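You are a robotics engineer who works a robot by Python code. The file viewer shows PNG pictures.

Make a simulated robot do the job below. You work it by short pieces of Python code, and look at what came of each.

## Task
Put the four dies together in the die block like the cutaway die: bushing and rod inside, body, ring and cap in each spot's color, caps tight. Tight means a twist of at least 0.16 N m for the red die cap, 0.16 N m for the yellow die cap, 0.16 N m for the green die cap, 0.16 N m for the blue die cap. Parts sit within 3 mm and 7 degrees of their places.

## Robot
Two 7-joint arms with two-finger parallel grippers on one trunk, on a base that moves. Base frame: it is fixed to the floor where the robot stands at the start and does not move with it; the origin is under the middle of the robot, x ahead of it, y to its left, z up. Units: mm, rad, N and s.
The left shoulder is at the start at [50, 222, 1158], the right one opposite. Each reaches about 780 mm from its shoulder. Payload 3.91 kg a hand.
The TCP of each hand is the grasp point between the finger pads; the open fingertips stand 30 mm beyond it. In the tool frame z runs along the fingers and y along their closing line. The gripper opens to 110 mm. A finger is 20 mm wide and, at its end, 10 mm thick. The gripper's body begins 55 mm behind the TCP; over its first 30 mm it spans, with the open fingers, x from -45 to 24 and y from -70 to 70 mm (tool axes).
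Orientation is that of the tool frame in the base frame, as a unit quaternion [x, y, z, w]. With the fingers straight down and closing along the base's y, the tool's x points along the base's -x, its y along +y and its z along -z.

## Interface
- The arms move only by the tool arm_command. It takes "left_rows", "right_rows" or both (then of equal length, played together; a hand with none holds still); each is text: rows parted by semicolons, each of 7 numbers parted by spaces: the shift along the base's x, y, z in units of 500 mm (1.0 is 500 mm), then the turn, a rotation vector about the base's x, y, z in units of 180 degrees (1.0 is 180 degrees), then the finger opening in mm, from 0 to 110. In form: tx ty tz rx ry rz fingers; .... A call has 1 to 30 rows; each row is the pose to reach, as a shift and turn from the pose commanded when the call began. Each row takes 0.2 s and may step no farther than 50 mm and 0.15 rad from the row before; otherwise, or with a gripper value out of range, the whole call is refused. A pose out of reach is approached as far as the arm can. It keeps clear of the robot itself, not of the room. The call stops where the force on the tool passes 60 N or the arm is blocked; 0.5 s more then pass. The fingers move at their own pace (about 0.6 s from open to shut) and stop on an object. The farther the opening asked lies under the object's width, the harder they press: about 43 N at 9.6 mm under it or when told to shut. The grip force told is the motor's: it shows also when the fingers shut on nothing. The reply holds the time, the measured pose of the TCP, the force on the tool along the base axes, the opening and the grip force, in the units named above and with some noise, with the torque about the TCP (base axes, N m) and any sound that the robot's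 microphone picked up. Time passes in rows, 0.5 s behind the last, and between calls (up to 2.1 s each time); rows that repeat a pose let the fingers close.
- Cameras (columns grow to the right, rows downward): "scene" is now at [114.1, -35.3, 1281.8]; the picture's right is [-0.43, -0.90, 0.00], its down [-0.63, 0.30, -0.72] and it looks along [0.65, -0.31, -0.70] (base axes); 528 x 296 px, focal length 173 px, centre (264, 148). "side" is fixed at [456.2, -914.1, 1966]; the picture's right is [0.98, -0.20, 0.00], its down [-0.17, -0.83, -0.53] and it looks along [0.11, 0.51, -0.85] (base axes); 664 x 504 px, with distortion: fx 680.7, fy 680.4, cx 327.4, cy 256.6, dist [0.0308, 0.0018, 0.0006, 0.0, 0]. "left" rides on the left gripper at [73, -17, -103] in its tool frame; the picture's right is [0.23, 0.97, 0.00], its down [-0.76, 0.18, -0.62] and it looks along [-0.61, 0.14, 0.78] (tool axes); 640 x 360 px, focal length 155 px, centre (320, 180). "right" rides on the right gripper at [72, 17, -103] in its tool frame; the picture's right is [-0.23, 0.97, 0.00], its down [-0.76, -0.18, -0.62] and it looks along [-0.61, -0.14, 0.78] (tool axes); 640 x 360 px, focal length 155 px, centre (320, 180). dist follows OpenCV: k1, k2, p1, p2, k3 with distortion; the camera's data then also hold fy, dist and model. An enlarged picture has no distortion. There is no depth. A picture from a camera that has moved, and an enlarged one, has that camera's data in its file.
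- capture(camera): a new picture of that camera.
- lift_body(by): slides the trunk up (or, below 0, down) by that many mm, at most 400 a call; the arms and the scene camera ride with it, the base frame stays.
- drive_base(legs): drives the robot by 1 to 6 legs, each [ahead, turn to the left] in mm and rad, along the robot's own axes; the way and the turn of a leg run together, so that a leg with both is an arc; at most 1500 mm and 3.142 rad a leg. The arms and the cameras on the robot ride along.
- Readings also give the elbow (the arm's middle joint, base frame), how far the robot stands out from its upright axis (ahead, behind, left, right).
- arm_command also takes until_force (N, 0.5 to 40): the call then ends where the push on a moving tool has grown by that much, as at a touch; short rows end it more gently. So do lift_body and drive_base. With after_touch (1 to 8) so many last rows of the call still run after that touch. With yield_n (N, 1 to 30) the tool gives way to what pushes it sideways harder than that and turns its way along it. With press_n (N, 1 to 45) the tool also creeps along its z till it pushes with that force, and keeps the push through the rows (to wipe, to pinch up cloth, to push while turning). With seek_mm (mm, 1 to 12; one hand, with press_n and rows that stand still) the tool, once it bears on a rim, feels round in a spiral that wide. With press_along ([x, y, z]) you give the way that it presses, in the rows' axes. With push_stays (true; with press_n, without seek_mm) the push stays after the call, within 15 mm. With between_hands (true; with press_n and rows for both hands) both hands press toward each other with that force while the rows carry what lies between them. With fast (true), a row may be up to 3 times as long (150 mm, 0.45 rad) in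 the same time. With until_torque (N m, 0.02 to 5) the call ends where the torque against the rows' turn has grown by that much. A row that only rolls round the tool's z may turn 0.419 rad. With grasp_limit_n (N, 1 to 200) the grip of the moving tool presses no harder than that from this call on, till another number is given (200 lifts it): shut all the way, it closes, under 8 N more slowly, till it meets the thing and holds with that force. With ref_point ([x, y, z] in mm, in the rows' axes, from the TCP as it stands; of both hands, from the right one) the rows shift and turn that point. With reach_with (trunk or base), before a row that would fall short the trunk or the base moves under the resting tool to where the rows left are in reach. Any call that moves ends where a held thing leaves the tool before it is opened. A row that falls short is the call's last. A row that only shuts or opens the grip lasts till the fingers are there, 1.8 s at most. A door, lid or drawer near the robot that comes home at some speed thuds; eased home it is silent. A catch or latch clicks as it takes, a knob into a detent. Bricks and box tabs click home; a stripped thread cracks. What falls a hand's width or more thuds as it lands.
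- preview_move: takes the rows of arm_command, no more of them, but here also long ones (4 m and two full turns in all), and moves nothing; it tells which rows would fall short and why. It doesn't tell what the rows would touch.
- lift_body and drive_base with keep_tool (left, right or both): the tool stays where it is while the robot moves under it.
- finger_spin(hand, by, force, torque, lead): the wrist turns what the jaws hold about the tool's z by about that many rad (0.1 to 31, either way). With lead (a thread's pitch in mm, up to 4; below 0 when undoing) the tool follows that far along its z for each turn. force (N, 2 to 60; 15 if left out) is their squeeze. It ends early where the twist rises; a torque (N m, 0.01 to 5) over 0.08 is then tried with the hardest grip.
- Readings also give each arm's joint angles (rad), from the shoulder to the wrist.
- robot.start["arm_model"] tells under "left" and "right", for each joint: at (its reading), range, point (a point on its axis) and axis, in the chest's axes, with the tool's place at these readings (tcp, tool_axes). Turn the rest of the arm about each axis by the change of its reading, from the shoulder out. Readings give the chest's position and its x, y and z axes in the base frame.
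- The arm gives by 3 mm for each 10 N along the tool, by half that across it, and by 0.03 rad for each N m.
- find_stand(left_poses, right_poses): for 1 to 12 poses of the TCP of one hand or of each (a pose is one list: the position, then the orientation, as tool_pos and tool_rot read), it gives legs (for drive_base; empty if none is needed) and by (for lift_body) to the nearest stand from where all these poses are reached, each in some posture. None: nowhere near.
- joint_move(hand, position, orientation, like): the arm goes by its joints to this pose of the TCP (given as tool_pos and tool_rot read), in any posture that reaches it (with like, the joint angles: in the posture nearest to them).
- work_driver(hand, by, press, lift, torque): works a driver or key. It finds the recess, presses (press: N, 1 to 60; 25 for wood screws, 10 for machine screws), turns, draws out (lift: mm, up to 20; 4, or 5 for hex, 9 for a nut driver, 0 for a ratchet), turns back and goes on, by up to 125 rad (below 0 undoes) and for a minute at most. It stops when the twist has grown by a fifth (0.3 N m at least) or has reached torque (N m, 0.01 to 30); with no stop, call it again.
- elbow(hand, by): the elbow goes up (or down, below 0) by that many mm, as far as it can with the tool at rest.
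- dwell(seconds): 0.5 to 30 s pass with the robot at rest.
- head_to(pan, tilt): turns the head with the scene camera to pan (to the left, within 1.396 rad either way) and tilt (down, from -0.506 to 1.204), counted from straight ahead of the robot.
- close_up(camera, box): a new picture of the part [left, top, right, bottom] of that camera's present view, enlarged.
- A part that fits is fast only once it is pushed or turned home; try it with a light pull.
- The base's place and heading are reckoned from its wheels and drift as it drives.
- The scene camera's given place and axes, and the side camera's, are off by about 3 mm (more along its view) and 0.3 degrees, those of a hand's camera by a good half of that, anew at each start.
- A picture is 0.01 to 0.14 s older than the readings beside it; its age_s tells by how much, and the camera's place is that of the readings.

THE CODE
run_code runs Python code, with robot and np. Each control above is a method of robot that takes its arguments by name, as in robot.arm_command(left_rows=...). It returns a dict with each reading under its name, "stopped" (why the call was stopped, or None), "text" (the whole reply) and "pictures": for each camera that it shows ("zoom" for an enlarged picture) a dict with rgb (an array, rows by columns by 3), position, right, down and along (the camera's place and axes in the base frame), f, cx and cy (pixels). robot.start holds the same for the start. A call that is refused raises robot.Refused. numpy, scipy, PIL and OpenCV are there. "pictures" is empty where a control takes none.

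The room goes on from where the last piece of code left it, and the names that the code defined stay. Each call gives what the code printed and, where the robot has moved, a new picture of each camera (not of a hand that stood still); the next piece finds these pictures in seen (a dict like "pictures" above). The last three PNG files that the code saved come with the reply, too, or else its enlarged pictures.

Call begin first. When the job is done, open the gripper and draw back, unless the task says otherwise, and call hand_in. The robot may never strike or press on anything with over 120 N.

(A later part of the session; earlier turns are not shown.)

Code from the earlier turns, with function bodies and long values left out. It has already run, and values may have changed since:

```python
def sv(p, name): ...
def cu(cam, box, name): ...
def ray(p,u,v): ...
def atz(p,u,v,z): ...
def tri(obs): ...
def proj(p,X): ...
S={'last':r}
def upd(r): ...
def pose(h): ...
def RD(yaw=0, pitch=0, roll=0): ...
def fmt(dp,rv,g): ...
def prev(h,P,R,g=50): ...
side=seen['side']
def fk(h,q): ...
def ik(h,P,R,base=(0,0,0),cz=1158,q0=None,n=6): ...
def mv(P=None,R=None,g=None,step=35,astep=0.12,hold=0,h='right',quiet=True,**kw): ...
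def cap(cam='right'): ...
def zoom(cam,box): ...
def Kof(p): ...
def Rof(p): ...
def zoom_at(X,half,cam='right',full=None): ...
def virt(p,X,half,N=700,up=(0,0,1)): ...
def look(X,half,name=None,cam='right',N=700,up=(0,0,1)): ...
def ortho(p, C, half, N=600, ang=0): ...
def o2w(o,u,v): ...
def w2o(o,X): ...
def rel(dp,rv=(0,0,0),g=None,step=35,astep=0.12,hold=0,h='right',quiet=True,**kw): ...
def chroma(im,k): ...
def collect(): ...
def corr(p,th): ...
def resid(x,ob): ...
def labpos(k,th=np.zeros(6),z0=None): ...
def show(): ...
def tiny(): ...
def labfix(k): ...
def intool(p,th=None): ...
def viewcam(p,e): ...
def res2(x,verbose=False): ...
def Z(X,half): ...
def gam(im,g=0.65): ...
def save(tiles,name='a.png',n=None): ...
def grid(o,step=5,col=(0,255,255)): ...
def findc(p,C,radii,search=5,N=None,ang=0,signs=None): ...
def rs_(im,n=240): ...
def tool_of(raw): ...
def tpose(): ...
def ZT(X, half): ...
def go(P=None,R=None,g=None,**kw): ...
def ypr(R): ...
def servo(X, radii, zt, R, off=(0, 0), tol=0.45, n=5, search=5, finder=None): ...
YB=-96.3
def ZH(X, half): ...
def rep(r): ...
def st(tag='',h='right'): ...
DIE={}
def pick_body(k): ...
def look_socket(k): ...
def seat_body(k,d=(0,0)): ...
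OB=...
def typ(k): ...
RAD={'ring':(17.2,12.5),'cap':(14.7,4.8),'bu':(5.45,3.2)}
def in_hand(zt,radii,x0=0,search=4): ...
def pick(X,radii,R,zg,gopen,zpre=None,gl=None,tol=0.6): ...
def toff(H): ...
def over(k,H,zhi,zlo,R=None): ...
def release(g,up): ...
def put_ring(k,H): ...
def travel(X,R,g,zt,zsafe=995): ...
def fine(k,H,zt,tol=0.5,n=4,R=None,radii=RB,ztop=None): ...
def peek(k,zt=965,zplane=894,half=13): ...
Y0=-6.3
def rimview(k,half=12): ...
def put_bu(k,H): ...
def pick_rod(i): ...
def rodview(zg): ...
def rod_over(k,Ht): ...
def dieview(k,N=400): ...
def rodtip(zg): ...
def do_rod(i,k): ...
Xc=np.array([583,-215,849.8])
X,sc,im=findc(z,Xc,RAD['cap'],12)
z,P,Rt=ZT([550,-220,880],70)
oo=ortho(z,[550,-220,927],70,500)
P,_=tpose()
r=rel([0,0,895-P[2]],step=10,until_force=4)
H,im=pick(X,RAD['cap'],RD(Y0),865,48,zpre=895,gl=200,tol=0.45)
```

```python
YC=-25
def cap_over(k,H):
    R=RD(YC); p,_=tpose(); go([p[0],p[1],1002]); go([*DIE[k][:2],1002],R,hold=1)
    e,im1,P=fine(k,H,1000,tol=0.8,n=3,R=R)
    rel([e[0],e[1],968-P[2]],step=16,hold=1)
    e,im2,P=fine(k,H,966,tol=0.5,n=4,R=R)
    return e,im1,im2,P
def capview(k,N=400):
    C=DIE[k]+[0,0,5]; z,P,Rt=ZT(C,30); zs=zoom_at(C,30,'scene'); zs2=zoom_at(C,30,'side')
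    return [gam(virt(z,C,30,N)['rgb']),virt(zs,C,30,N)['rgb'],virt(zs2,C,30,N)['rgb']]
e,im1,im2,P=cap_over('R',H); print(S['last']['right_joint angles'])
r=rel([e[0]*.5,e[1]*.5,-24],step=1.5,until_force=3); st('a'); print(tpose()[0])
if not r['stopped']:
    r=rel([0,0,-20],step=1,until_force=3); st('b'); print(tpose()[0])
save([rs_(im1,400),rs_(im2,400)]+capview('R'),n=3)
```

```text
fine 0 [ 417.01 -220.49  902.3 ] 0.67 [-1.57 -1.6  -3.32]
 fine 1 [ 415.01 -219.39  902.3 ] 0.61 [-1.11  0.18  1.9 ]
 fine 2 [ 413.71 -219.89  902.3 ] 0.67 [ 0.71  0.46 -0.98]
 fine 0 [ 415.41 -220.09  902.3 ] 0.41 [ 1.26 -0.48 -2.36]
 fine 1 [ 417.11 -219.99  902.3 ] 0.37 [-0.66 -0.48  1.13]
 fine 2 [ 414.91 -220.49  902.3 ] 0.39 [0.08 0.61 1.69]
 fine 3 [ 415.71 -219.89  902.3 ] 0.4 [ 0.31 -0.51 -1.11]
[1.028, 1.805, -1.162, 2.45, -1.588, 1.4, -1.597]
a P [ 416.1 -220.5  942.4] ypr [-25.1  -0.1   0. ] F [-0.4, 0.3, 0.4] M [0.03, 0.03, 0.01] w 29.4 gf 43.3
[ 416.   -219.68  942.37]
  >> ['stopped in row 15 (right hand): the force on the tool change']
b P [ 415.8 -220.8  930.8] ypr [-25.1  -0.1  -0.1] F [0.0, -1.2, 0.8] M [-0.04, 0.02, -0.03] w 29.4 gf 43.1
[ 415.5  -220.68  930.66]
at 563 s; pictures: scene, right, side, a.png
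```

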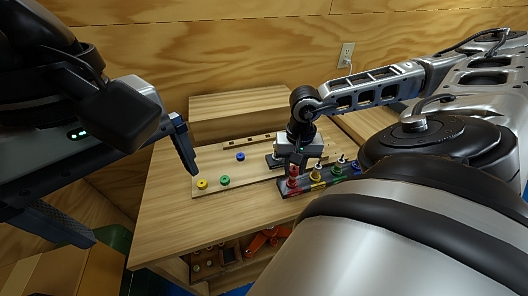

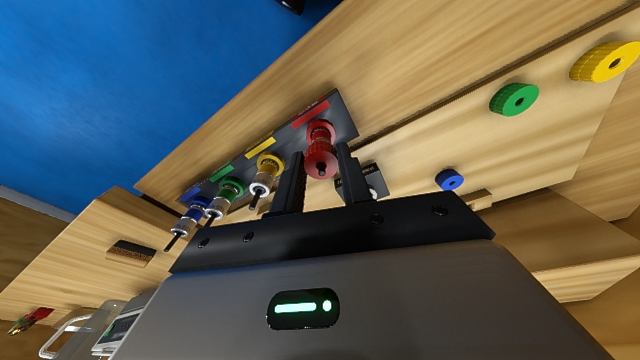

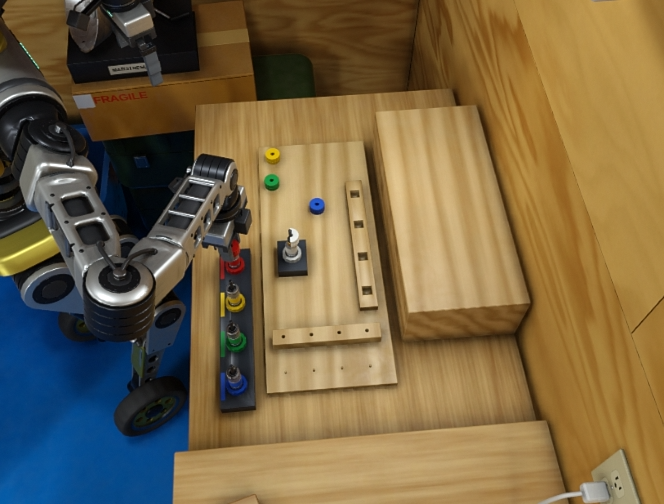

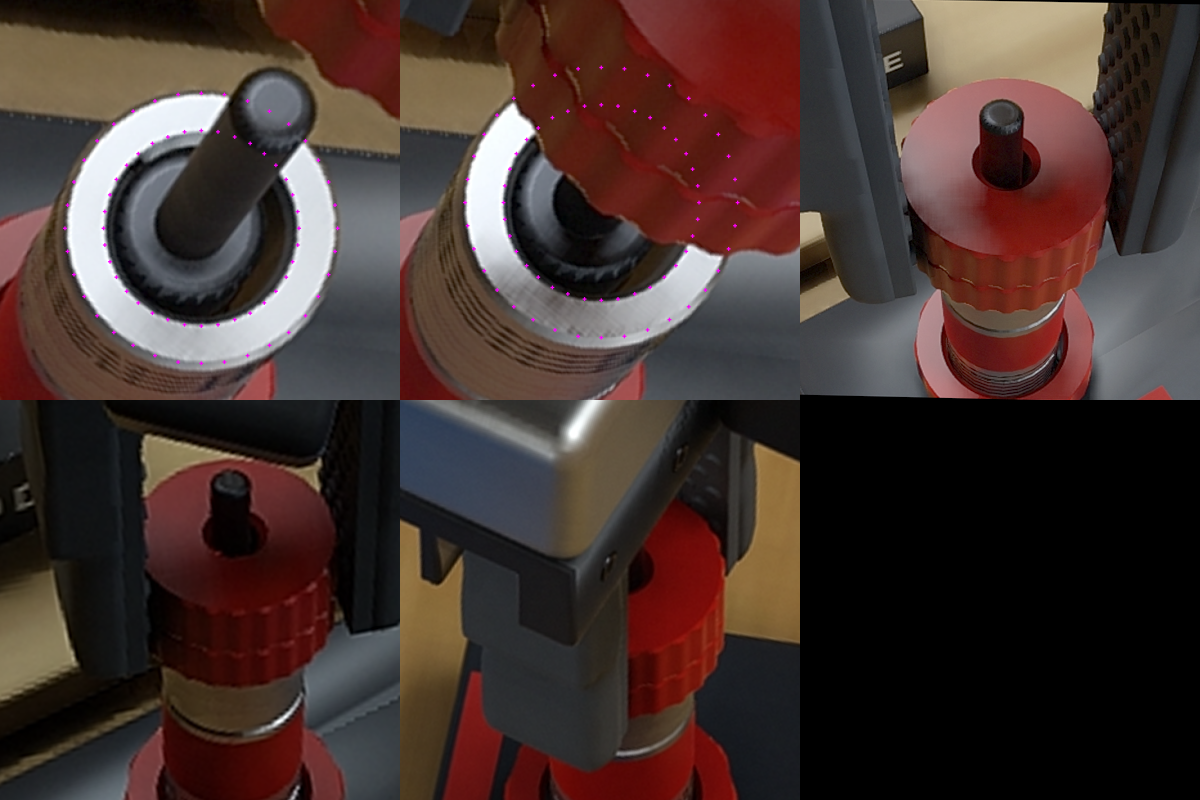

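```python
def turn(a,tq=0.15,press=5,astep=0.14,hold=0):
    kw=dict(until_torque=tq)
    if press: kw['press_n']=press
    r=rel([0,0,0],[0,0,-a],astep=astep,hold=hold,**kw); P,Rt=tpose()
    print('turn',a,'z %.1f'%P[2],'xy',P[:2],'yaw %.1f'%ypr(Rt)[0],'J7',r['right_joint angles'][6],'F',r['right_ft_force'],'M',r['right_moment'])
    return r
for i in range(3):
    r=turn(1.4)
    if r['stopped']: break
save(capview('R'))
```

```text
turn 1.4 z 929.2 xy [ 417.12 -219.13] yaw -105.4 J7 -0.175 F [-0.4, -0.3, 5.5] M [-0.06, 0.03, 0.06]
turn 1.4 z 928.4 xy [ 415.99 -219.71] yaw 174.6 J7 1.229 F [-0.6, -1.7, 5.4] M [-0.05, 0.04, 0.05]
turn 1.4 z 927.7 xy [ 416.17 -219.21] yaw 94.2 J7 2.639 F [-0.9, -2.8, 6.2] M [-0.09, 0.06, 0.07]
at 570 s; pictures: scene, right, side, a.png
```

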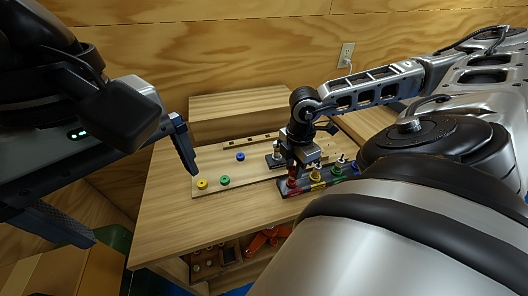

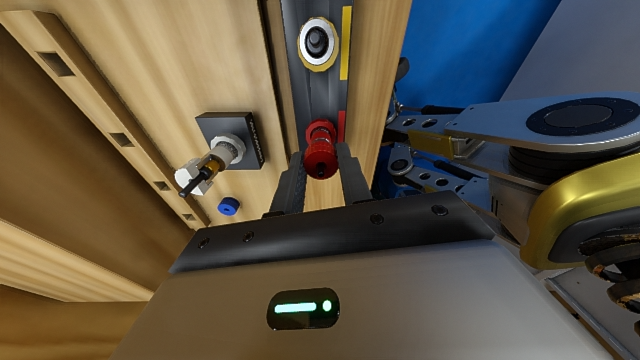

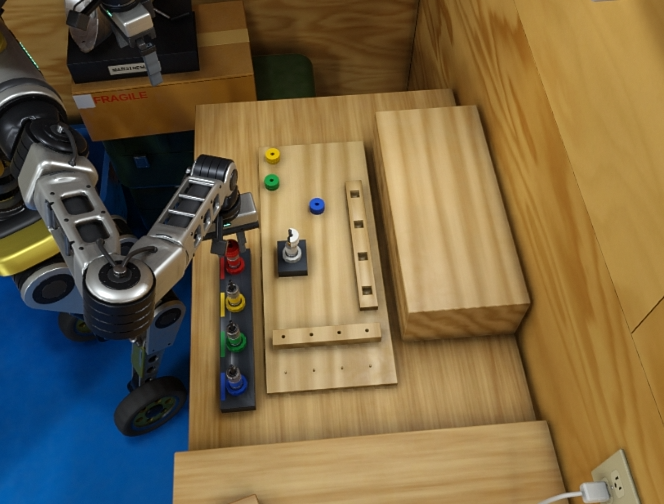

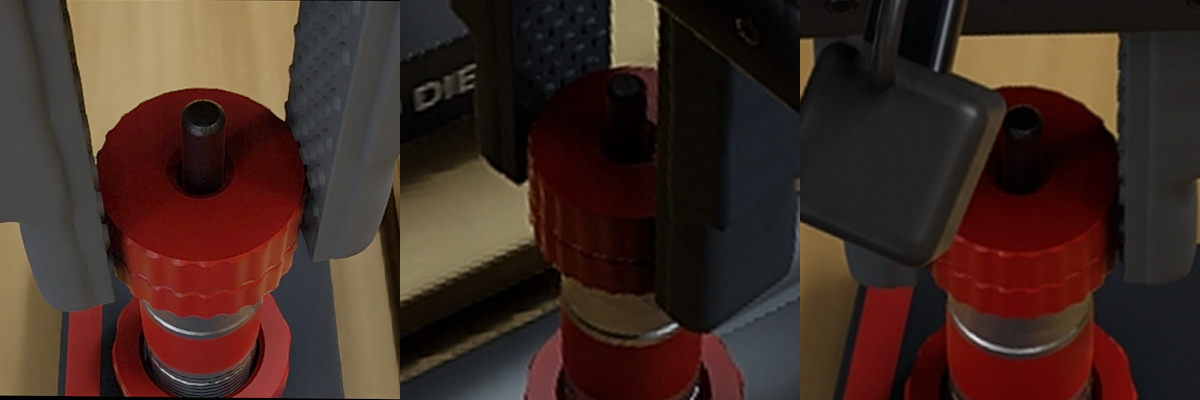

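```python
def regrip(k,yaw=YC,gl=15,ztcp=None,ztop=914.5):
    rel([0,0,0],g=44,hold=2); P,Rt=tpose(); y=ypr(Rt)[0]
    d=np.radians((yaw-y)%360)
    while d>1e-3:
        a=min(d,2.5); rel([0,0,0],[0,0,a],astep=0.14); d-=a
    X,P,im=servo([*DIE[k][:2],ztop],RAD['cap'],ztcp or P[2],RD(yaw),tol=0.6,n=3,search=3)
    rel([0,0,0],g=0,hold=5,grasp_limit_n=gl); st('regrip'); return im
im=regrip('R',ztcp=928.5)
for i in range(6):
    r=turn(0.7,tq=0.12,press=4,astep=0.05)
    if r['stopped']: break
save([rs_(im,400)]+capview('R')[:2])
```

```text
servo 0 X [ 416.46 -219.94  914.5 ] sc 0.57 err [-0.86  0.22  2.87] rot [-0.22 -0.07 -0.61]
 servo 1 X [ 416.01 -220.29  914.5 ] sc 0.56 err [ 0.75 -0.46 -1.47] rot [0.04 0.27 0.17]
 servo 2 X [ 416.56 -220.14  914.5 ] sc 0.52 err [ 0.63 -0.32 -1.07] rot [0.   0.27 0.24]
regrip P [ 416.6 -219.4  928.2] ypr [-25.2  -0.1  -0.4] F [-0.7, -0.2, -0.5] M [0.03, 0.01, -0.02] w 29.9 gf 12.5
turn 0.7 z 928.9 xy [ 416.68 -220.93] yaw -65.2 J7 -0.869 F [-0.1, -0.9, 2.4] M [0.02, 0.0, 0.03]
turn 0.7 z 928.2 xy [ 415.96 -220.7 ] yaw -105.2 J7 -0.168 F [-1.0, -2.2, 6.8] M [-0.05, 0.06, 0.04]
turn 0.7 z 928.1 xy [ 415.61 -220.68] yaw -145.2 J7 0.524 F [-1.9, 0.3, 2.3] M [0.02, 0.04, 0.03]
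turn 0.7 z 927.8 xy [ 415.52 -219.49] yaw 174.4 J7 1.232 F [-1.8, 1.4, 5.6] M [0.02, 0.09, 0.02]
turn 0.7 z 927.5 xy [ 415.19 -220.15] yaw 134.3 J7 1.934 F [-0.8, 0.5, 3.7] M [-0.01, 0.07, 0.02]
turn 0.7 z 927.5 xy [ 415.61 -218.65] yaw 94.1 J7 2.644 F [-1.2, 0.0, 2.6] M [-0.02, 0.08, 0.01]
at 602 s; pictures: scene, side, a.png
```

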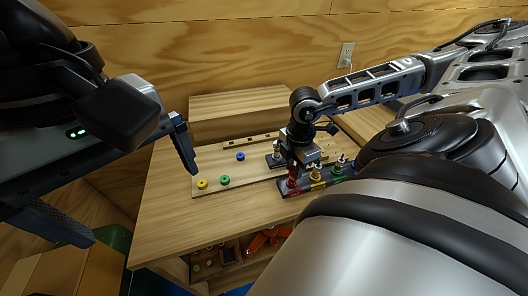

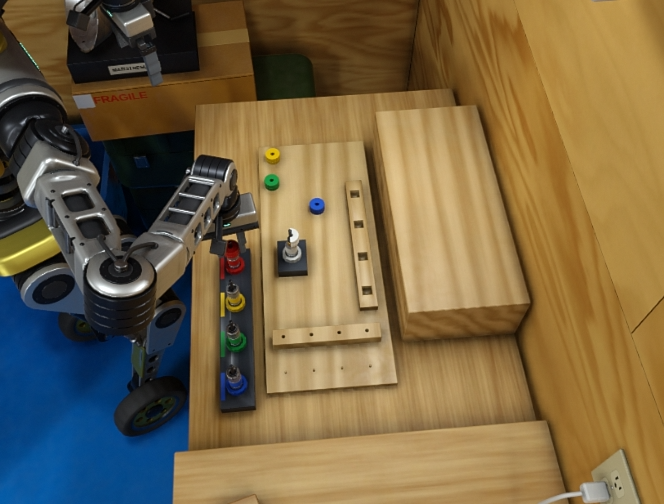

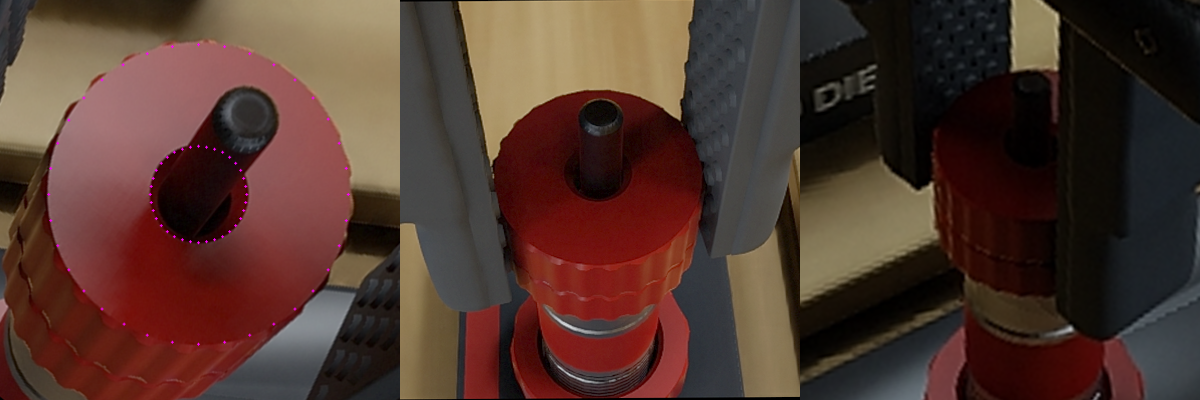

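```python
im=regrip('R',ztcp=927.5,ztop=913.2)
for i in range(6):
    r=turn(0.7,tq=0.12,press=4,astep=0.05)
    if r['stopped']: break
save([rs_(im,400)]+capview('R')[:2])
```

```text
servo 0 X [ 415.66 -220.34  913.2 ] sc 0.56 err [0.34 0.13 2.25] rot [ 0.14 -0.06  0.03]
regrip P [ 415.6 -219.6  926.2] ypr [-24.8  -0.   -0.2] F [-0.3, 0.3, 0.3] M [0.01, -0.05, 0.01] w 29.3 gf 12.4
turn 0.7 z 925.3 xy [ 415.54 -220.15] yaw -64.8 J7 -0.864 F [0.1, -0.4, 3.6] M [0.02, 0.02, 0.05]
turn 0.7 z 924.8 xy [ 415.68 -219.76] yaw -104.6 J7 -0.169 F [0.5, -0.8, 5.3] M [0.02, 0.08, 0.01]
turn 0.7 z 926.4 xy [ 415.35 -219.79] yaw -145.0 J7 0.534 F [0.0, -1.0, 4.8] M [0.01, 0.03, 0.02]
turn 0.7 z 924.8 xy [ 414.78 -219.44] yaw 174.7 J7 1.237 F [-0.4, -0.7, 2.9] M [0.0, 0.04, 0.03]
turn 0.7 z 924.1 xy [ 414.91 -219.69] yaw 134.8 J7 1.944 F [0.7, 0.5, 2.7] M [0.03, 0.03, 0.0]
turn 0.7 z 924.3 xy [ 415.49 -219.34] yaw 94.5 J7 2.642 F [-0.6, -0.7, 2.1] M [-0.02, 0.03, 0.0]
at 631 s; pictures: scene, side, a.png
```

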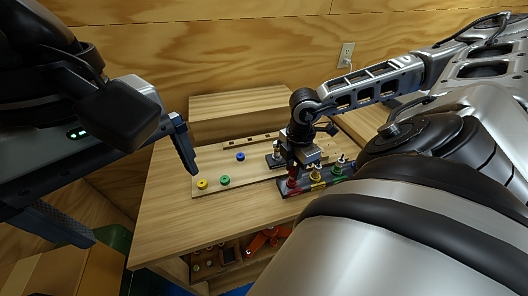

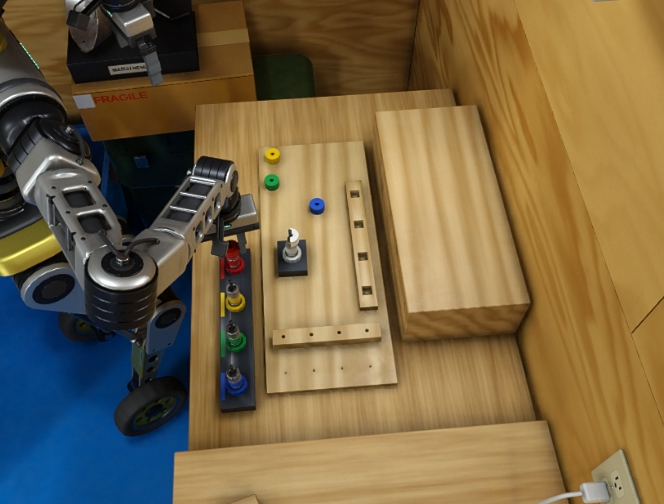

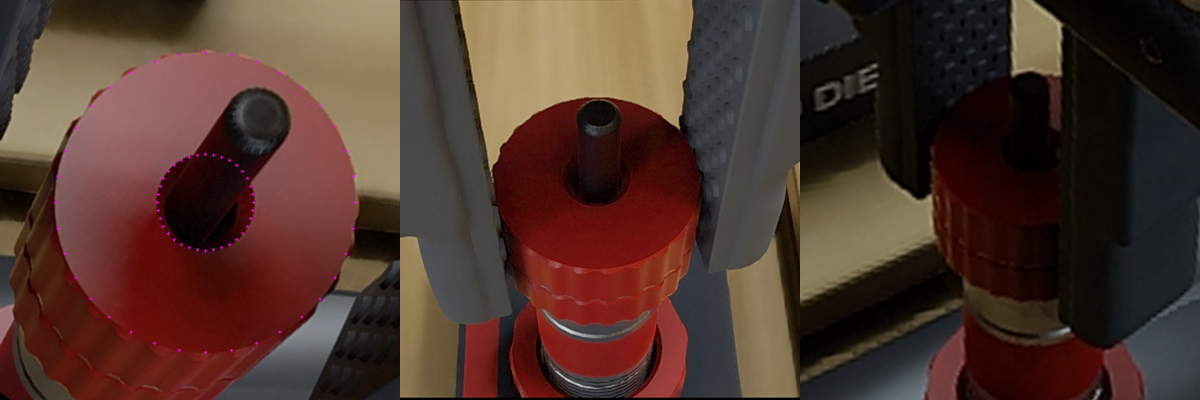

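```python
im=regrip('R',ztcp=926,ztop=912.2)
for i in range(6):
    r=turn(0.7,tq=0.12,press=4,astep=0.04)
    if r['stopped']: break
save([rs_(im,400)]+capview('R')[:2])
```

```text
servo 0 X [ 415.66 -221.24  912.2 ] sc 0.46 err [-0.01 -0.65  2.2 ] rot [ 0.26 -0.06 -0.2 ]
 servo 1 X [ 415.51 -220.49  912.2 ] sc 0.55 err [-0.55 -0.1   1.18] rot [-0.26  0.12  0.2 ]
regrip P [ 415.6 -220.6  925.4] ypr [-25.2  -0.   -0.1] F [0.2, -1.2, -0.6] M [0.0, -0.01, 0.02] w 29.7 gf 12.9
turn 0.7 z 925.2 xy [ 415.34 -220.  ] yaw -65.2 J7 -0.85 F [0.8, -0.1, 2.7] M [0.02, 0.01, 0.06]
turn 0.7 z 925.2 xy [ 415.78 -220.46] yaw -105.6 J7 -0.152 F [-0.1, 0.1, 5.2] M [0.01, 0.0, 0.02]
turn 0.7 z 924.9 xy [ 415.86 -220.33] yaw -145.5 J7 0.543 F [-1.6, 1.0, 5.8] M [0.01, 0.06, 0.02]
turn 0.7 z 924.6 xy [ 415.41 -220.48] yaw 174.3 J7 1.244 F [-1.9, 0.4, 5.7] M [-0.01, 0.07, 0.02]
turn 0.7 z 924.7 xy [ 415.19 -219.65] yaw 134.1 J7 1.953 F [-1.0, -0.3, 7.3] M [-0.01, 0.0, 0.0]
turn 0.7 z 923.8 xy [ 415.29 -219.81] yaw 94.2 J7 2.649 F [-0.7, -0.6, 6.2] M [-0.06, 0.04, 0.01]
at 665 s; pictures: scene, side, a.png
```

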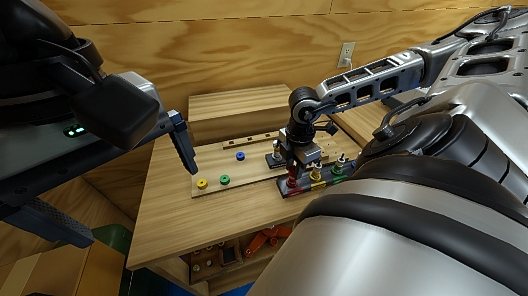

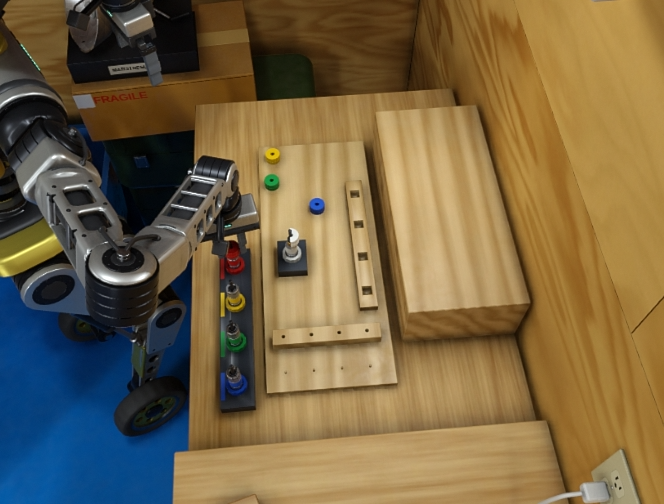

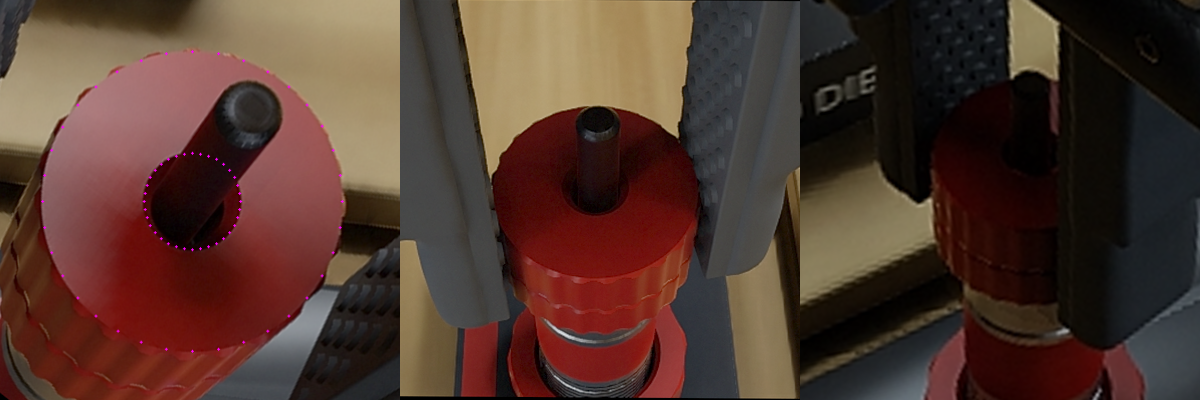

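```python
im=regrip('R',ztcp=925,ztop=911.5)
for i in range(6):
    r=turn(0.7,tq=0.12,press=4,astep=0.04)
    if r['stopped']: break
save([rs_(im,400)]+capview('R')[:2])
```

```text
servo 0 X [ 416.16 -219.54  911.5 ] sc 0.56 err [-0.55  0.16  2.87] rot [0.07 0.04 0.16]
regrip P [ 417.1 -219.8  923.7] ypr [-25.   -0.   -0.1] F [1.1, -0.9, 1.3] M [0.0, 0.02, -0.01] w 29.6 gf 12.8
turn 0.7 z 922.8 xy [ 416.09 -220.24] yaw -65.3 J7 -0.853 F [-0.7, 0.2, 3.7] M [0.0, 0.04, 0.01]
turn 0.7 z 922.9 xy [ 415.18 -220.19] yaw -105.4 J7 -0.147 F [-0.5, -0.8, 4.9] M [0.01, 0.07, 0.04]
  >> ['stopped in row 15 (right hand): the torque grew by the amoun']
turn 0.7 z 922.3 xy [ 415.22 -220.27] yaw -135.8 J7 0.387 F [0.1, 0.3, -0.5] M [-0.02, -0.01, -0.01]
at 688 s; pictures: scene, right, side, a.png
```

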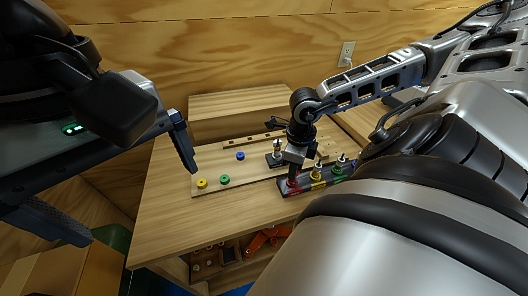

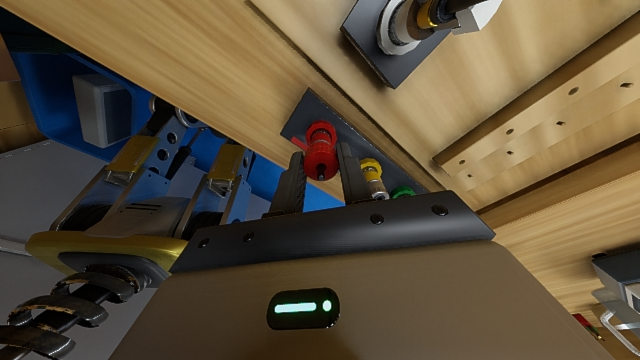

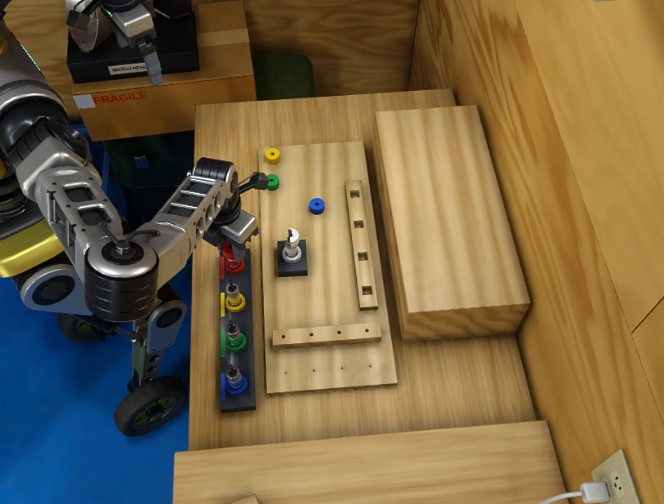

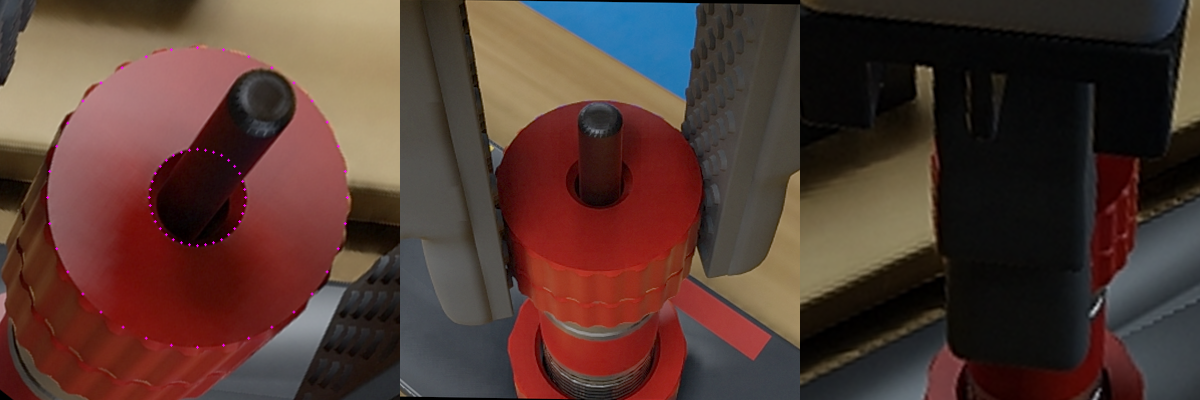

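```python
def mz(n=3):
    v=[]
    for i in range(n): r=upd(robot.dwell(seconds=0.5)); rep(r); v.append(r['right_moment'][2])
    return np.mean(v),v
def tighten(target=0.24,gl=28,da=0.008,nmax=40):
    rel([0,0,0],g=0,hold=3,grasp_limit_n=gl); st('firm')
    for i in range(nmax):
        r=rel([0,0,0],[0,0,-da],hold=2); m=r['right_moment'][2]
        print(i,'J7',r['right_joint angles'][6],'M',r['right_moment'],'F',r['right_ft_force'])
        if m>=target-0.02:
            m,v=mz(); print('  held',round(m,3),v)
            if m>=target-0.02: return m
    return None
print(tighten()); tiny()
```

```text
firm P [ 414.7 -219.6  922.6] ypr [-135.8    0.2    0.2] F [0.2, -0.8, 0.1] M [0.04, -0.04, 0.01] w 29.7 gf 24.9
0 J7 0.394 M [0.04, -0.04, 0.01] F [-0.1, 0.4, -0.6]
1 J7 0.398 M [0.0, 0.0, 0.15] F [-0.5, -0.3, 0.6]
2 J7 0.407 M [0.0, 0.02, 0.15] F [0.5, -0.5, 0.3]
3 J7 0.41 M [0.02, 0.07, 0.22] F [-2.3, 0.4, -0.2]
  held 0.14 [0.13, 0.15, 0.14]
4 J7 0.415 M [-0.01, 0.05, 0.17] F [-1.4, 0.6, 2.0]
5 J7 0.424 M [0.03, 0.04, 0.18] F [-0.6, -1.0, 3.0]
6 J7 0.431 M [0.02, 0.03, 0.21] F [-0.4, 0.6, 0.2]
7 J7 0.44 M [0.04, 0.1, 0.18] F [-1.3, 1.2, -0.6]
8 J7 0.443 M [0.01, 0.05, 0.16] F [-1.6, 0.2, -0.8]
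9 J7 0.457 M [-0.03, 0.02, 0.21] F [-0.9, 0.5, 0.1]
10 J7 0.459 M [-0.03, 0.01, 0.23] F [-0.6, 0.1, -0.1]
  held 0.177 [0.16, 0.17, 0.2]
11 J7 0.476 M [0.03, 0.09, 0.2] F [-1.0, -0.4, 0.7]
12 J7 0.485 M [-0.07, 0.04, 0.2] F [-1.5, -1.4, 0.1]
13 J7 0.496 M [0.0, -0.01, 0.2] F [0.0, -0.7, -0.8]
14 J7 0.503 M [-0.01, 0.05, 0.23] F [-2.3, 0.5, -0.2]
  held 0.227 [0.22, 0.22, 0.24]
0.22666666666666666
at 703 s; pictures: scene, right, side, t.png
```

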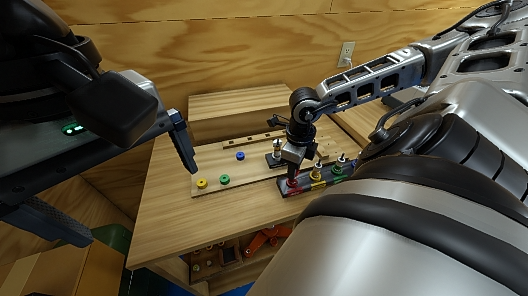

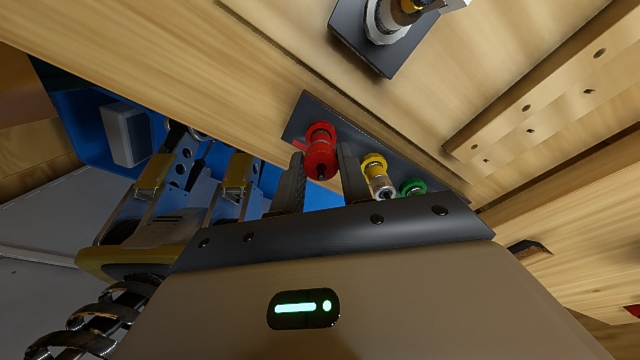

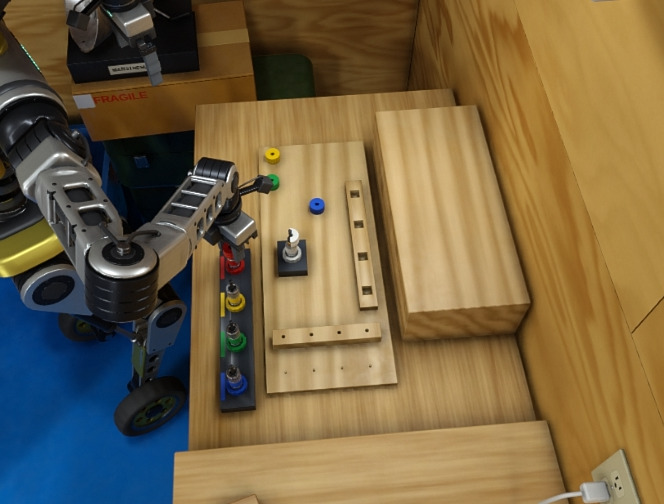

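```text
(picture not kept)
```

```python
for i in range(3): r=rel([0,0,0],[0,0,-0.009],hold=2); print(r['right_moment'])
TQ={}; TQ['R']=mz(6); print(TQ)
def let_go():
    rel([0,0,0],g=44,hold=3); st('open'); r=rel([0,0,75],step=15,until_force=6); assert not r['stopped']
let_go()
P,Rt=tpose(); go([P[0],P[1],1000],RD(YB),hold=1)
tiles=capview('R',300)
Xc=np.array([530,35,849.8]); travel(Xc,RD(YB),48,895,zsafe=1000)
z,P,Rt=ZT(Xc,30); X,sc,im=findc(z,Xc,RAD['cap'],8); print(X,sc)
save(tiles+[rs_(im,300)])
```

```text
[0.08, 0.1, 0.22]
[-0.03, 0.02, 0.23]
[0.0, -0.03, 0.23]
{'R': (np.float64(0.24333333333333332), [0.23, 0.25, 0.24, 0.27, 0.25, 0.22])}
open P [ 415.7 -220.1  923.1] ypr [-144.3    0.     0. ] F [-0.7, -0.3, 1.0] M [0.02, -0.02, 0.01] w 43.6 gf 0.0
[530.65  36.75 849.8 ] 0.5754466652870178
at 719 s; pictures: scene, right, side, a.png
```

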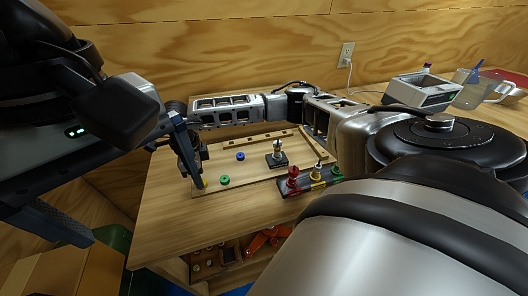

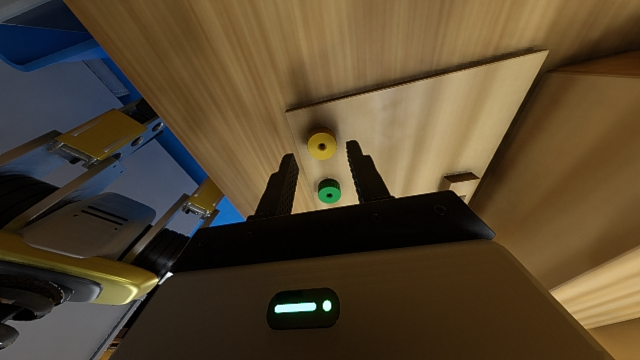

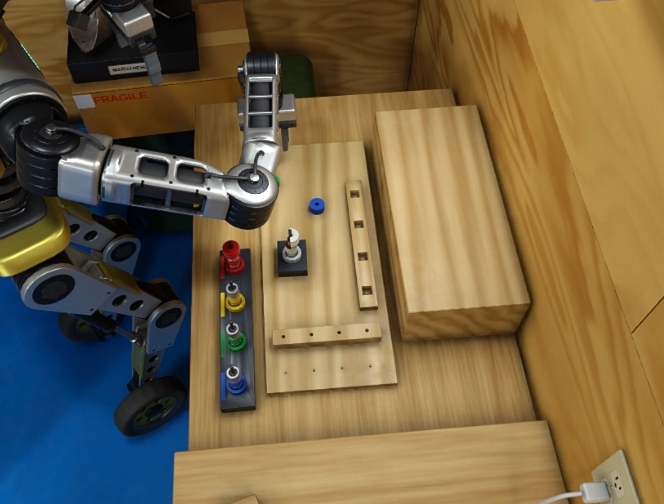

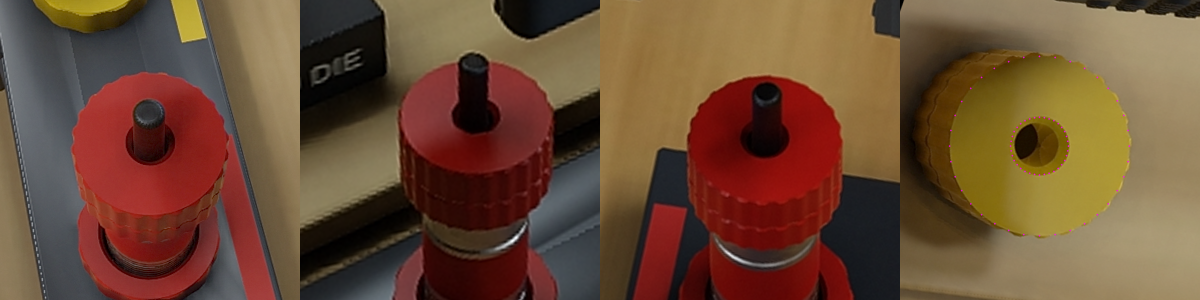

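```python
def cap_set(k,H):
    e,im1,im2,P=cap_over(k,H)
    if e is None or np.hypot(*e[:2])>1.3: print('aim?'); return False
    r=rel([e[0]*.5,e[1]*.5,-24],step=1.5,until_force=3); st('a')
    if not r['stopped']: r=rel([0,0,-20],step=1,until_force=3); st('b')
    P,_=tpose(); zt=P[2]+H[2]; print('cap top',zt,'J7',S['last']['right_joint angles'][6]); return zt<919.3
def stroke(step=0.7,astep=0.05,press=4,tq=0.12):
    j0=S['last']['right_joint angles'][6]; Ms=[]; stop=False
    while S['last']['right_joint angles'][6]+0.3<2.75:
        a=min(step,2.75-S['last']['right_joint angles'][6])
        r=rel([0,0,0],[0,0,-a],astep=astep,until_torque=tq,press_n=press); Ms.append(r['right_moment'][2])
        if r['stopped'] or r['right_moment'][2]>0.14: stop=True; break
    P,_=tpose(); d=S['last']['right_joint angles'][6]-j0
    print('stroke %.2f rad, z %.1f'%(d,P[2]),P[:2],'Mz',Ms,'F',S['last']['right_ft_force']); return d,stop
H,im=pick(X,RAD['cap'],RD(YB),865,48,zpre=895,gl=200,tol=0.45)
ok=cap_set('Y',H); print(ok); TOT={}
if ok:
    d,stop=stroke(step=1.4,astep=0.12,press=5,tq=0.15); TOT['Y']=d
save(capview('Y',300))
```

```text
servo 0 X [530.7  36.7 849.8] sc 0.58 err [ 1.7   1.16 -1.64] rot [-0.22  0.07 -0.12]
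 servo 1 X [529.65  37.45 849.8 ] sc 0.61 err [-0.15  0.12 -0.65] rot [-0.25 -0.02 -0.15]
 servo 0 X [529.6  36.8 849.8] sc 0.56 err [-0.75 -0.66  0.61] rot [-0.14 -0.06 -0.2 ]
 servo 1 X [528.65  36.65 849.8 ] sc 0.53 err [-0.3  -0.04  0.54] rot [-0.17  0.03 -0.13]
grip P [529.2  37.  865. ] ypr [-96.2   0.2  -0.1] F [-0.3, 0.2, 0.8] M [0.01, -0.02, -0.03] w 29.5 gf 43.2
in hand [  0.15   0.05 -14.67] 0.51
lifted P [528.7  36.2 895.4] ypr [-96.2   0.2  -0. ] F [0.5, -0.2, 0.4] M [0.02, -0.04, 0.0] w 29.5 gf 43.3
 fine 0 [ 406.34 -298.85  902.3 ] 0.63 [-0.53  0.05 -0.87]
 fine 0 [ 407.34 -299.55  902.3 ] 0.41 [-1.01 -1.07 -1.57]
 fine 1 [ 406.54 -299.65  902.3 ] 0.41 [-0.26 -0.27 -1.18]
a P [ 406.1 -298.8  943.8] ypr [-25.1   0.    0.2] F [-0.4, 1.2, 0.1] M [-0.02, -0.03, -0.01] w 29.5 gf 42.7
  >> ['stopped in row 12 (right hand): the force on the tool change']
b P [ 405.7 -298.9  933.8] ypr [-25.1   0.    0.1] F [-0.4, 0.6, 1.1] M [-0.06, -0.02, 0.0] w 29.5 gf 43.0
cap top 918.4974519913616 J7 -1.93
True
stroke 4.68 rad, z 929.5 [ 406.73 -298.42] Mz [-0.02, 0.02, 0.03, 0.01] F [2.3, -1.5, 2.5]
at 746 s; pictures: scene, right, side, a.png
```

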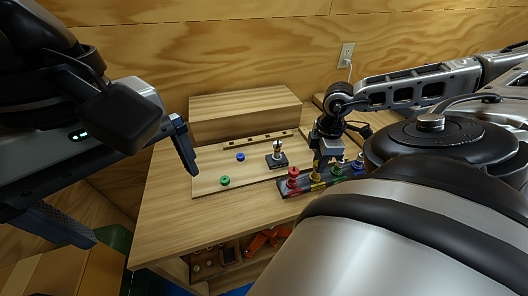

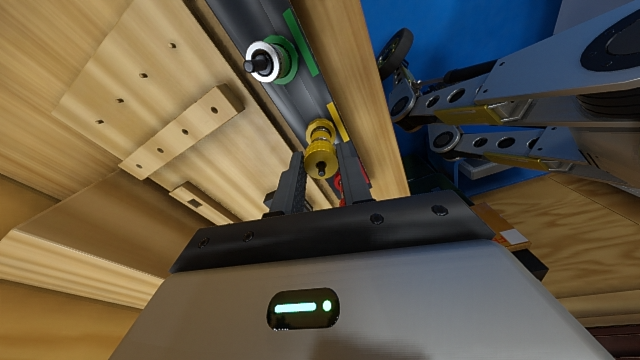

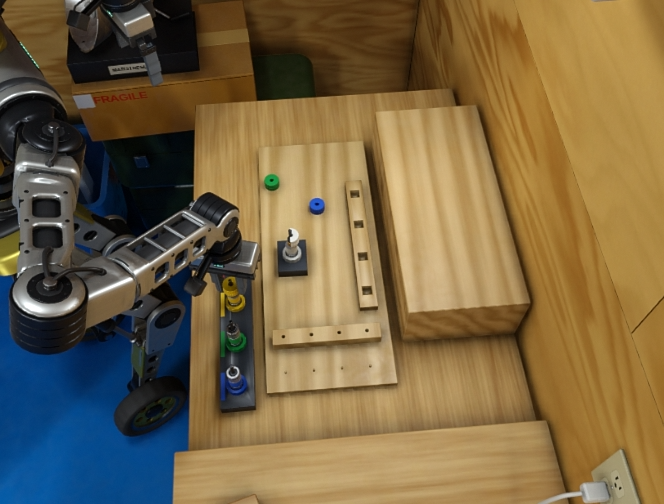

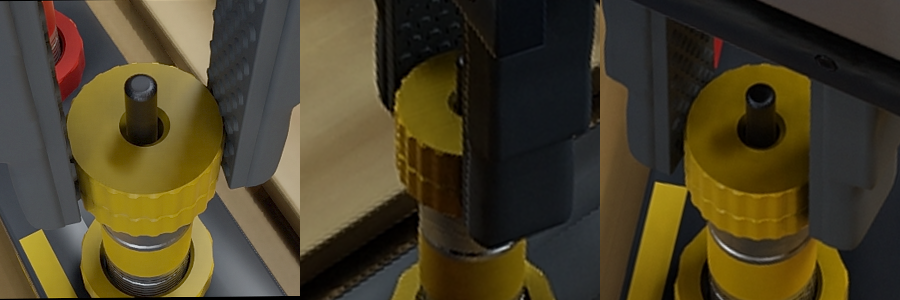

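```python
def screw(k,maxs=5):
    for s_ in range(maxs):
        zt=915.8-1.5*TOT[k]/(2*np.pi)
        im=regrip(k,ztcp=zt+13.5,ztop=zt)
        d,stop=stroke(astep=0.05 if TOT[k]<11 else 0.04); TOT[k]+=d; print('total',round(TOT[k],2))
        if stop: return True
    return False
print(screw('Y')); save(capview('Y',300))
```

```text
servo 0 X [ 407.29 -299.7   914.68] sc 0.57 err [ 1.09 -0.74  0.46] rot [ 0.    0.17 -0.2 ]
 servo 1 X [ 406.44 -299.15  914.68] sc 0.57 err [ 0.09 -0.36  0.21] rot [-0.02  0.18 -0.06]
regrip P [ 406.7 -298.2  928. ] ypr [-25.1  -0.2   0. ] F [0.6, 0.0, 0.1] M [-0.03, 0.0, -0.02] w 29.3 gf 12.3
stroke 4.66 rad, z 926.9 [ 406.21 -299.21] Mz [0.04, 0.03, -0.01, 0.02, 0.04, 0.03, 0.07] F [0.0, -0.7, 2.7]
total 9.34
 servo 0 X [ 406.59 -299.9   913.57] sc 0.54 err [-0.52  0.06  1.47] rot [-0.3   0.35  0.17]
regrip P [ 407.7 -299.5  926.5] ypr [-24.8  -0.1   0.2] F [1.0, 0.0, 0.2] M [-0.01, 0.02, 0.02] w 30.0 gf 12.6
stroke 4.66 rad, z 924.3 [ 406.56 -298.12] Mz [0.03, 0.01, 0.05, 0.02, 0.02, 0.06, 0.02] F [-0.2, -1.1, 4.3]
total 14.01
 servo 0 X [ 406.19 -299.5   912.46] sc 0.56 err [-0.53  0.22  3.34] rot [-0.05  0.02 -0.03]
regrip P [ 407.8 -299.3  923. ] ypr [-24.8   0.1  -0. ] F [-0.5, 0.1, 0.4] M [0.04, 0.01, -0.01] w 30.1 gf 12.2
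stroke 4.65 rad, z 921.7 [ 406.61 -298.6 ] Mz [0.01, 0.04, 0.05, 0.01, 0.01, 0.06, 0.06] F [0.4, 0.6, 3.5]
total 18.65
 servo 0 X [ 407.19 -299.6   911.35] sc 0.53 err [0.47 0.21 4.24] rot [ 0.02  0.06 -0.2 ]
regrip P [ 407.6 -300.3  919.7] ypr [-24.7  -0.1   0. ] F [0.2, 0.6, 0.5] M [0.0, -0.04, -0.01] w 30.8 gf 12.7
  >> ['stopped in row 4 (right hand): the torque grew by the amount']
stroke 0.13 rad, z 919.9 [ 406.55 -299.5 ] Mz [0.06] F [0.5, 0.3, 0.9]
total 18.78
True
at 860 s; pictures: scene, right, side, a.png
```

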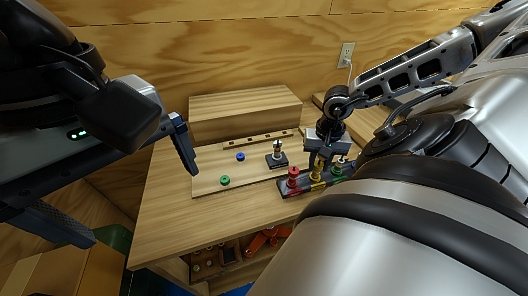

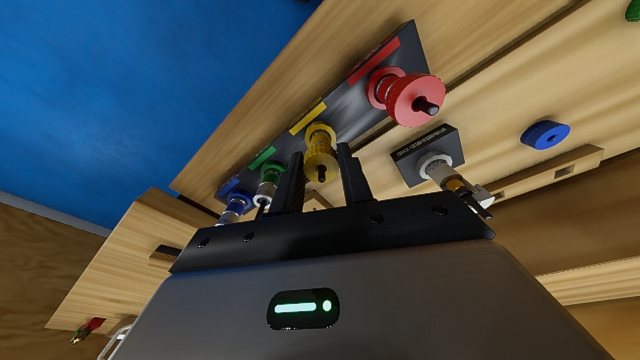

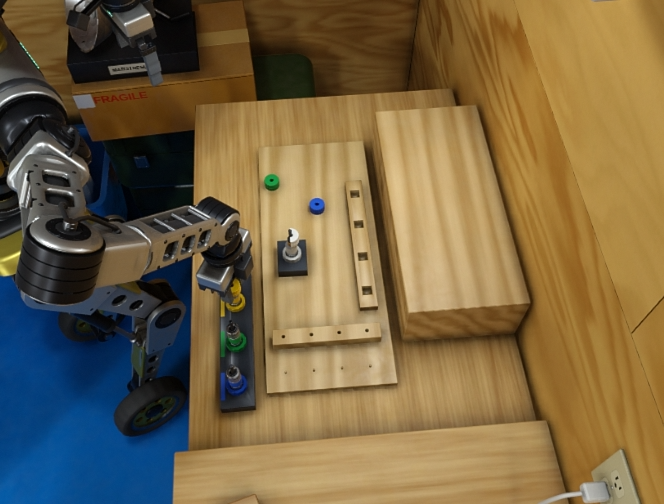

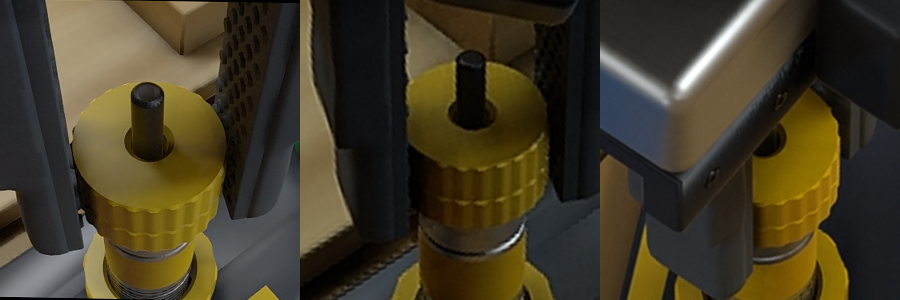

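```python
def tighten(target=0.235,gl=28,da=0.01,nmax=40):
    rel([0,0,0],g=0,hold=3,grasp_limit_n=gl); j0=S['last']['right_joint angles'][6]; L=[]
    for i in range(nmax):
        r=rel([0,0,0],[0,0,-da],hold=2); m=r['right_moment'][2]; L.append(m)
        if m>=target-0.005:
            m,v=mz(5); print('  step',i,'held',round(m,3),v)
            if m>=target: print(L,'turned',S['last']['right_joint angles'][6]-j0); return m
    print(L); return None
TQ['Y']=tighten(); st(); tiny()
```

```text
step 11 held 0.19 [0.18, 0.22, 0.17, 0.19, 0.19]
  step 14 held 0.2 [0.21, 0.22, 0.18, 0.2, 0.19]
  step 17 held 0.198 [0.19, 0.21, 0.2, 0.22, 0.17]
  step 19 held 0.24 [0.23, 0.26, 0.25, 0.24, 0.22]
[0.06, 0.17, 0.13, 0.15, 0.16, 0.17, 0.13, 0.17, 0.18, 0.19, 0.2, 0.24, 0.19, 0.21, 0.23, 0.21, 0.21, 0.24, 0.22, 0.23] turned 0.18799999999999994
 P [ 407.2 -299.5  920.2] ypr [-43.2   0.    0.1] F [-0.1, 0.5, 0.2] M [-0.04, -0.01, 0.22] w 30.3 gf 24.5
at 885 s; pictures: scene, right, side, t.png
```

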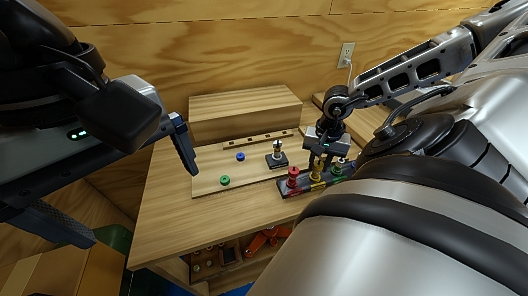

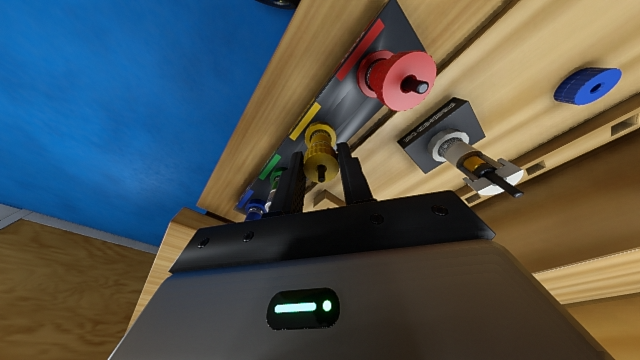

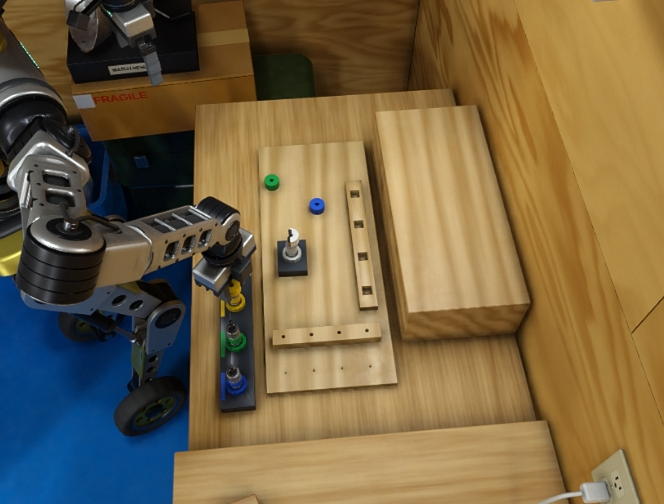

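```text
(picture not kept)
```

```python
let_go(); P,Rt=tpose(); go([P[0],P[1],1000],RD(YB),hold=1); tiles=capview('Y',300)[1:]
Xc=np.array([517.5,-31.5,849.8]); travel(Xc,RD(YB),48,895,zsafe=1000); print(S['last']['right_joint angles'],S['last']['right_elbow'])
z,P,Rt=ZT(Xc,30); X,sc,im=findc(z,Xc,RAD['cap'],8); print(X,sc); assert sc>0.3
H,im=pick(X,RAD['cap'],RD(YB),865,48,zpre=895,gl=200,tol=0.45)
ok=cap_set('G',H); print(ok)
if ok:
    d,stop=stroke(step=1.4,astep=0.12,press=5,tq=0.15); TOT['G']=d
save(tiles+capview('G',300))
```

```text
open P [ 407.2 -299.5  920.2] ypr [-43.6   0.1  -0. ] F [0.1, -0.7, -0.6] M [0.01, -0.01, 0.02] w 43.9 gf 0.0
[-1.091, 2.484, 0.597, 1.885, -1.34, 0.848, -0.082] [455.4, -247.1, 1271.2]
[516.05 -31.85 849.8 ] 0.5995256900787354
 servo 0 X [516.  -31.8 849.8] sc 0.62 err [-1.07  0.75  0.64] rot [-0.16 -0.17 -0.13]
 servo 1 X [516.65 -32.95 849.8 ] sc 0.60 err [-0.69  0.03  0.31] rot [-0.15  0.02 -0.16]
 servo 0 X [516.9 -32.5 849.8] sc 0.53 err [-0.88  0.74  0.77] rot [-0.02 -0.06 -0.14]
 servo 1 X [515.45 -32.55 849.8 ] sc 0.55 err [-0.43 -0.59  0.37] rot [-0.09 -0.12 -0.15]
 servo 2 X [515.9 -33.4 849.8] sc 0.51 err [-0.3  -0.67 -0.49] rot [-0.05 -0.16 -0.15]
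 servo 3 X [516.45 -31.55 849.8 ] sc 0.51 err [1.34 1.89 1.68] rot [-0.1  -0.21 -0.07]
grip P [514.2 -33.  864. ] ypr [-96.3   0.1  -0.1] F [0.0, 0.4, -0.1] M [-0.01, 0.0, 0.0] w 29.5 gf 42.6
in hand [ -2.05   0.35 -13.46] 0.47
lifted P [514.5 -33.5 895.3] ypr [-96.2   0.2  -0. ] F [-1.2, -0.3, -0.1] M [0.0, -0.02, 0.02] w 29.5 gf 42.9
 fine 0 [ 397.51 -379.61  902.3 ] 0.67 [ 2.51 -1.59 -3.39]
 fine 1 [ 397.71 -378.61  902.3 ] 0.63 [-0.23 -0.19  0.63]
 fine 0 [ 398.01 -379.21  902.3 ] 0.41 [-0.37 -0.16 -0.95]
a P [ 399.7 -379.4  944.9] ypr [-25.2   0.2  -0. ] F [0.0, 0.3, -1.1] M [-0.03, 0.01, 0.0] w 29.5 gf 42.7
  >> ['stopped in row 12 (right hand): the force on the tool change']
b P [ 401.1 -380.9  934.1] ypr [-25.2   0.2  -0. ] F [-0.1, 0.0, 0.1] M [-0.03, -0.01, 0.0] w 29.5 gf 42.8
cap top 920.8236116724435 J7 -2.374
False
at 914 s; pictures: scene, right, side, a.png
```

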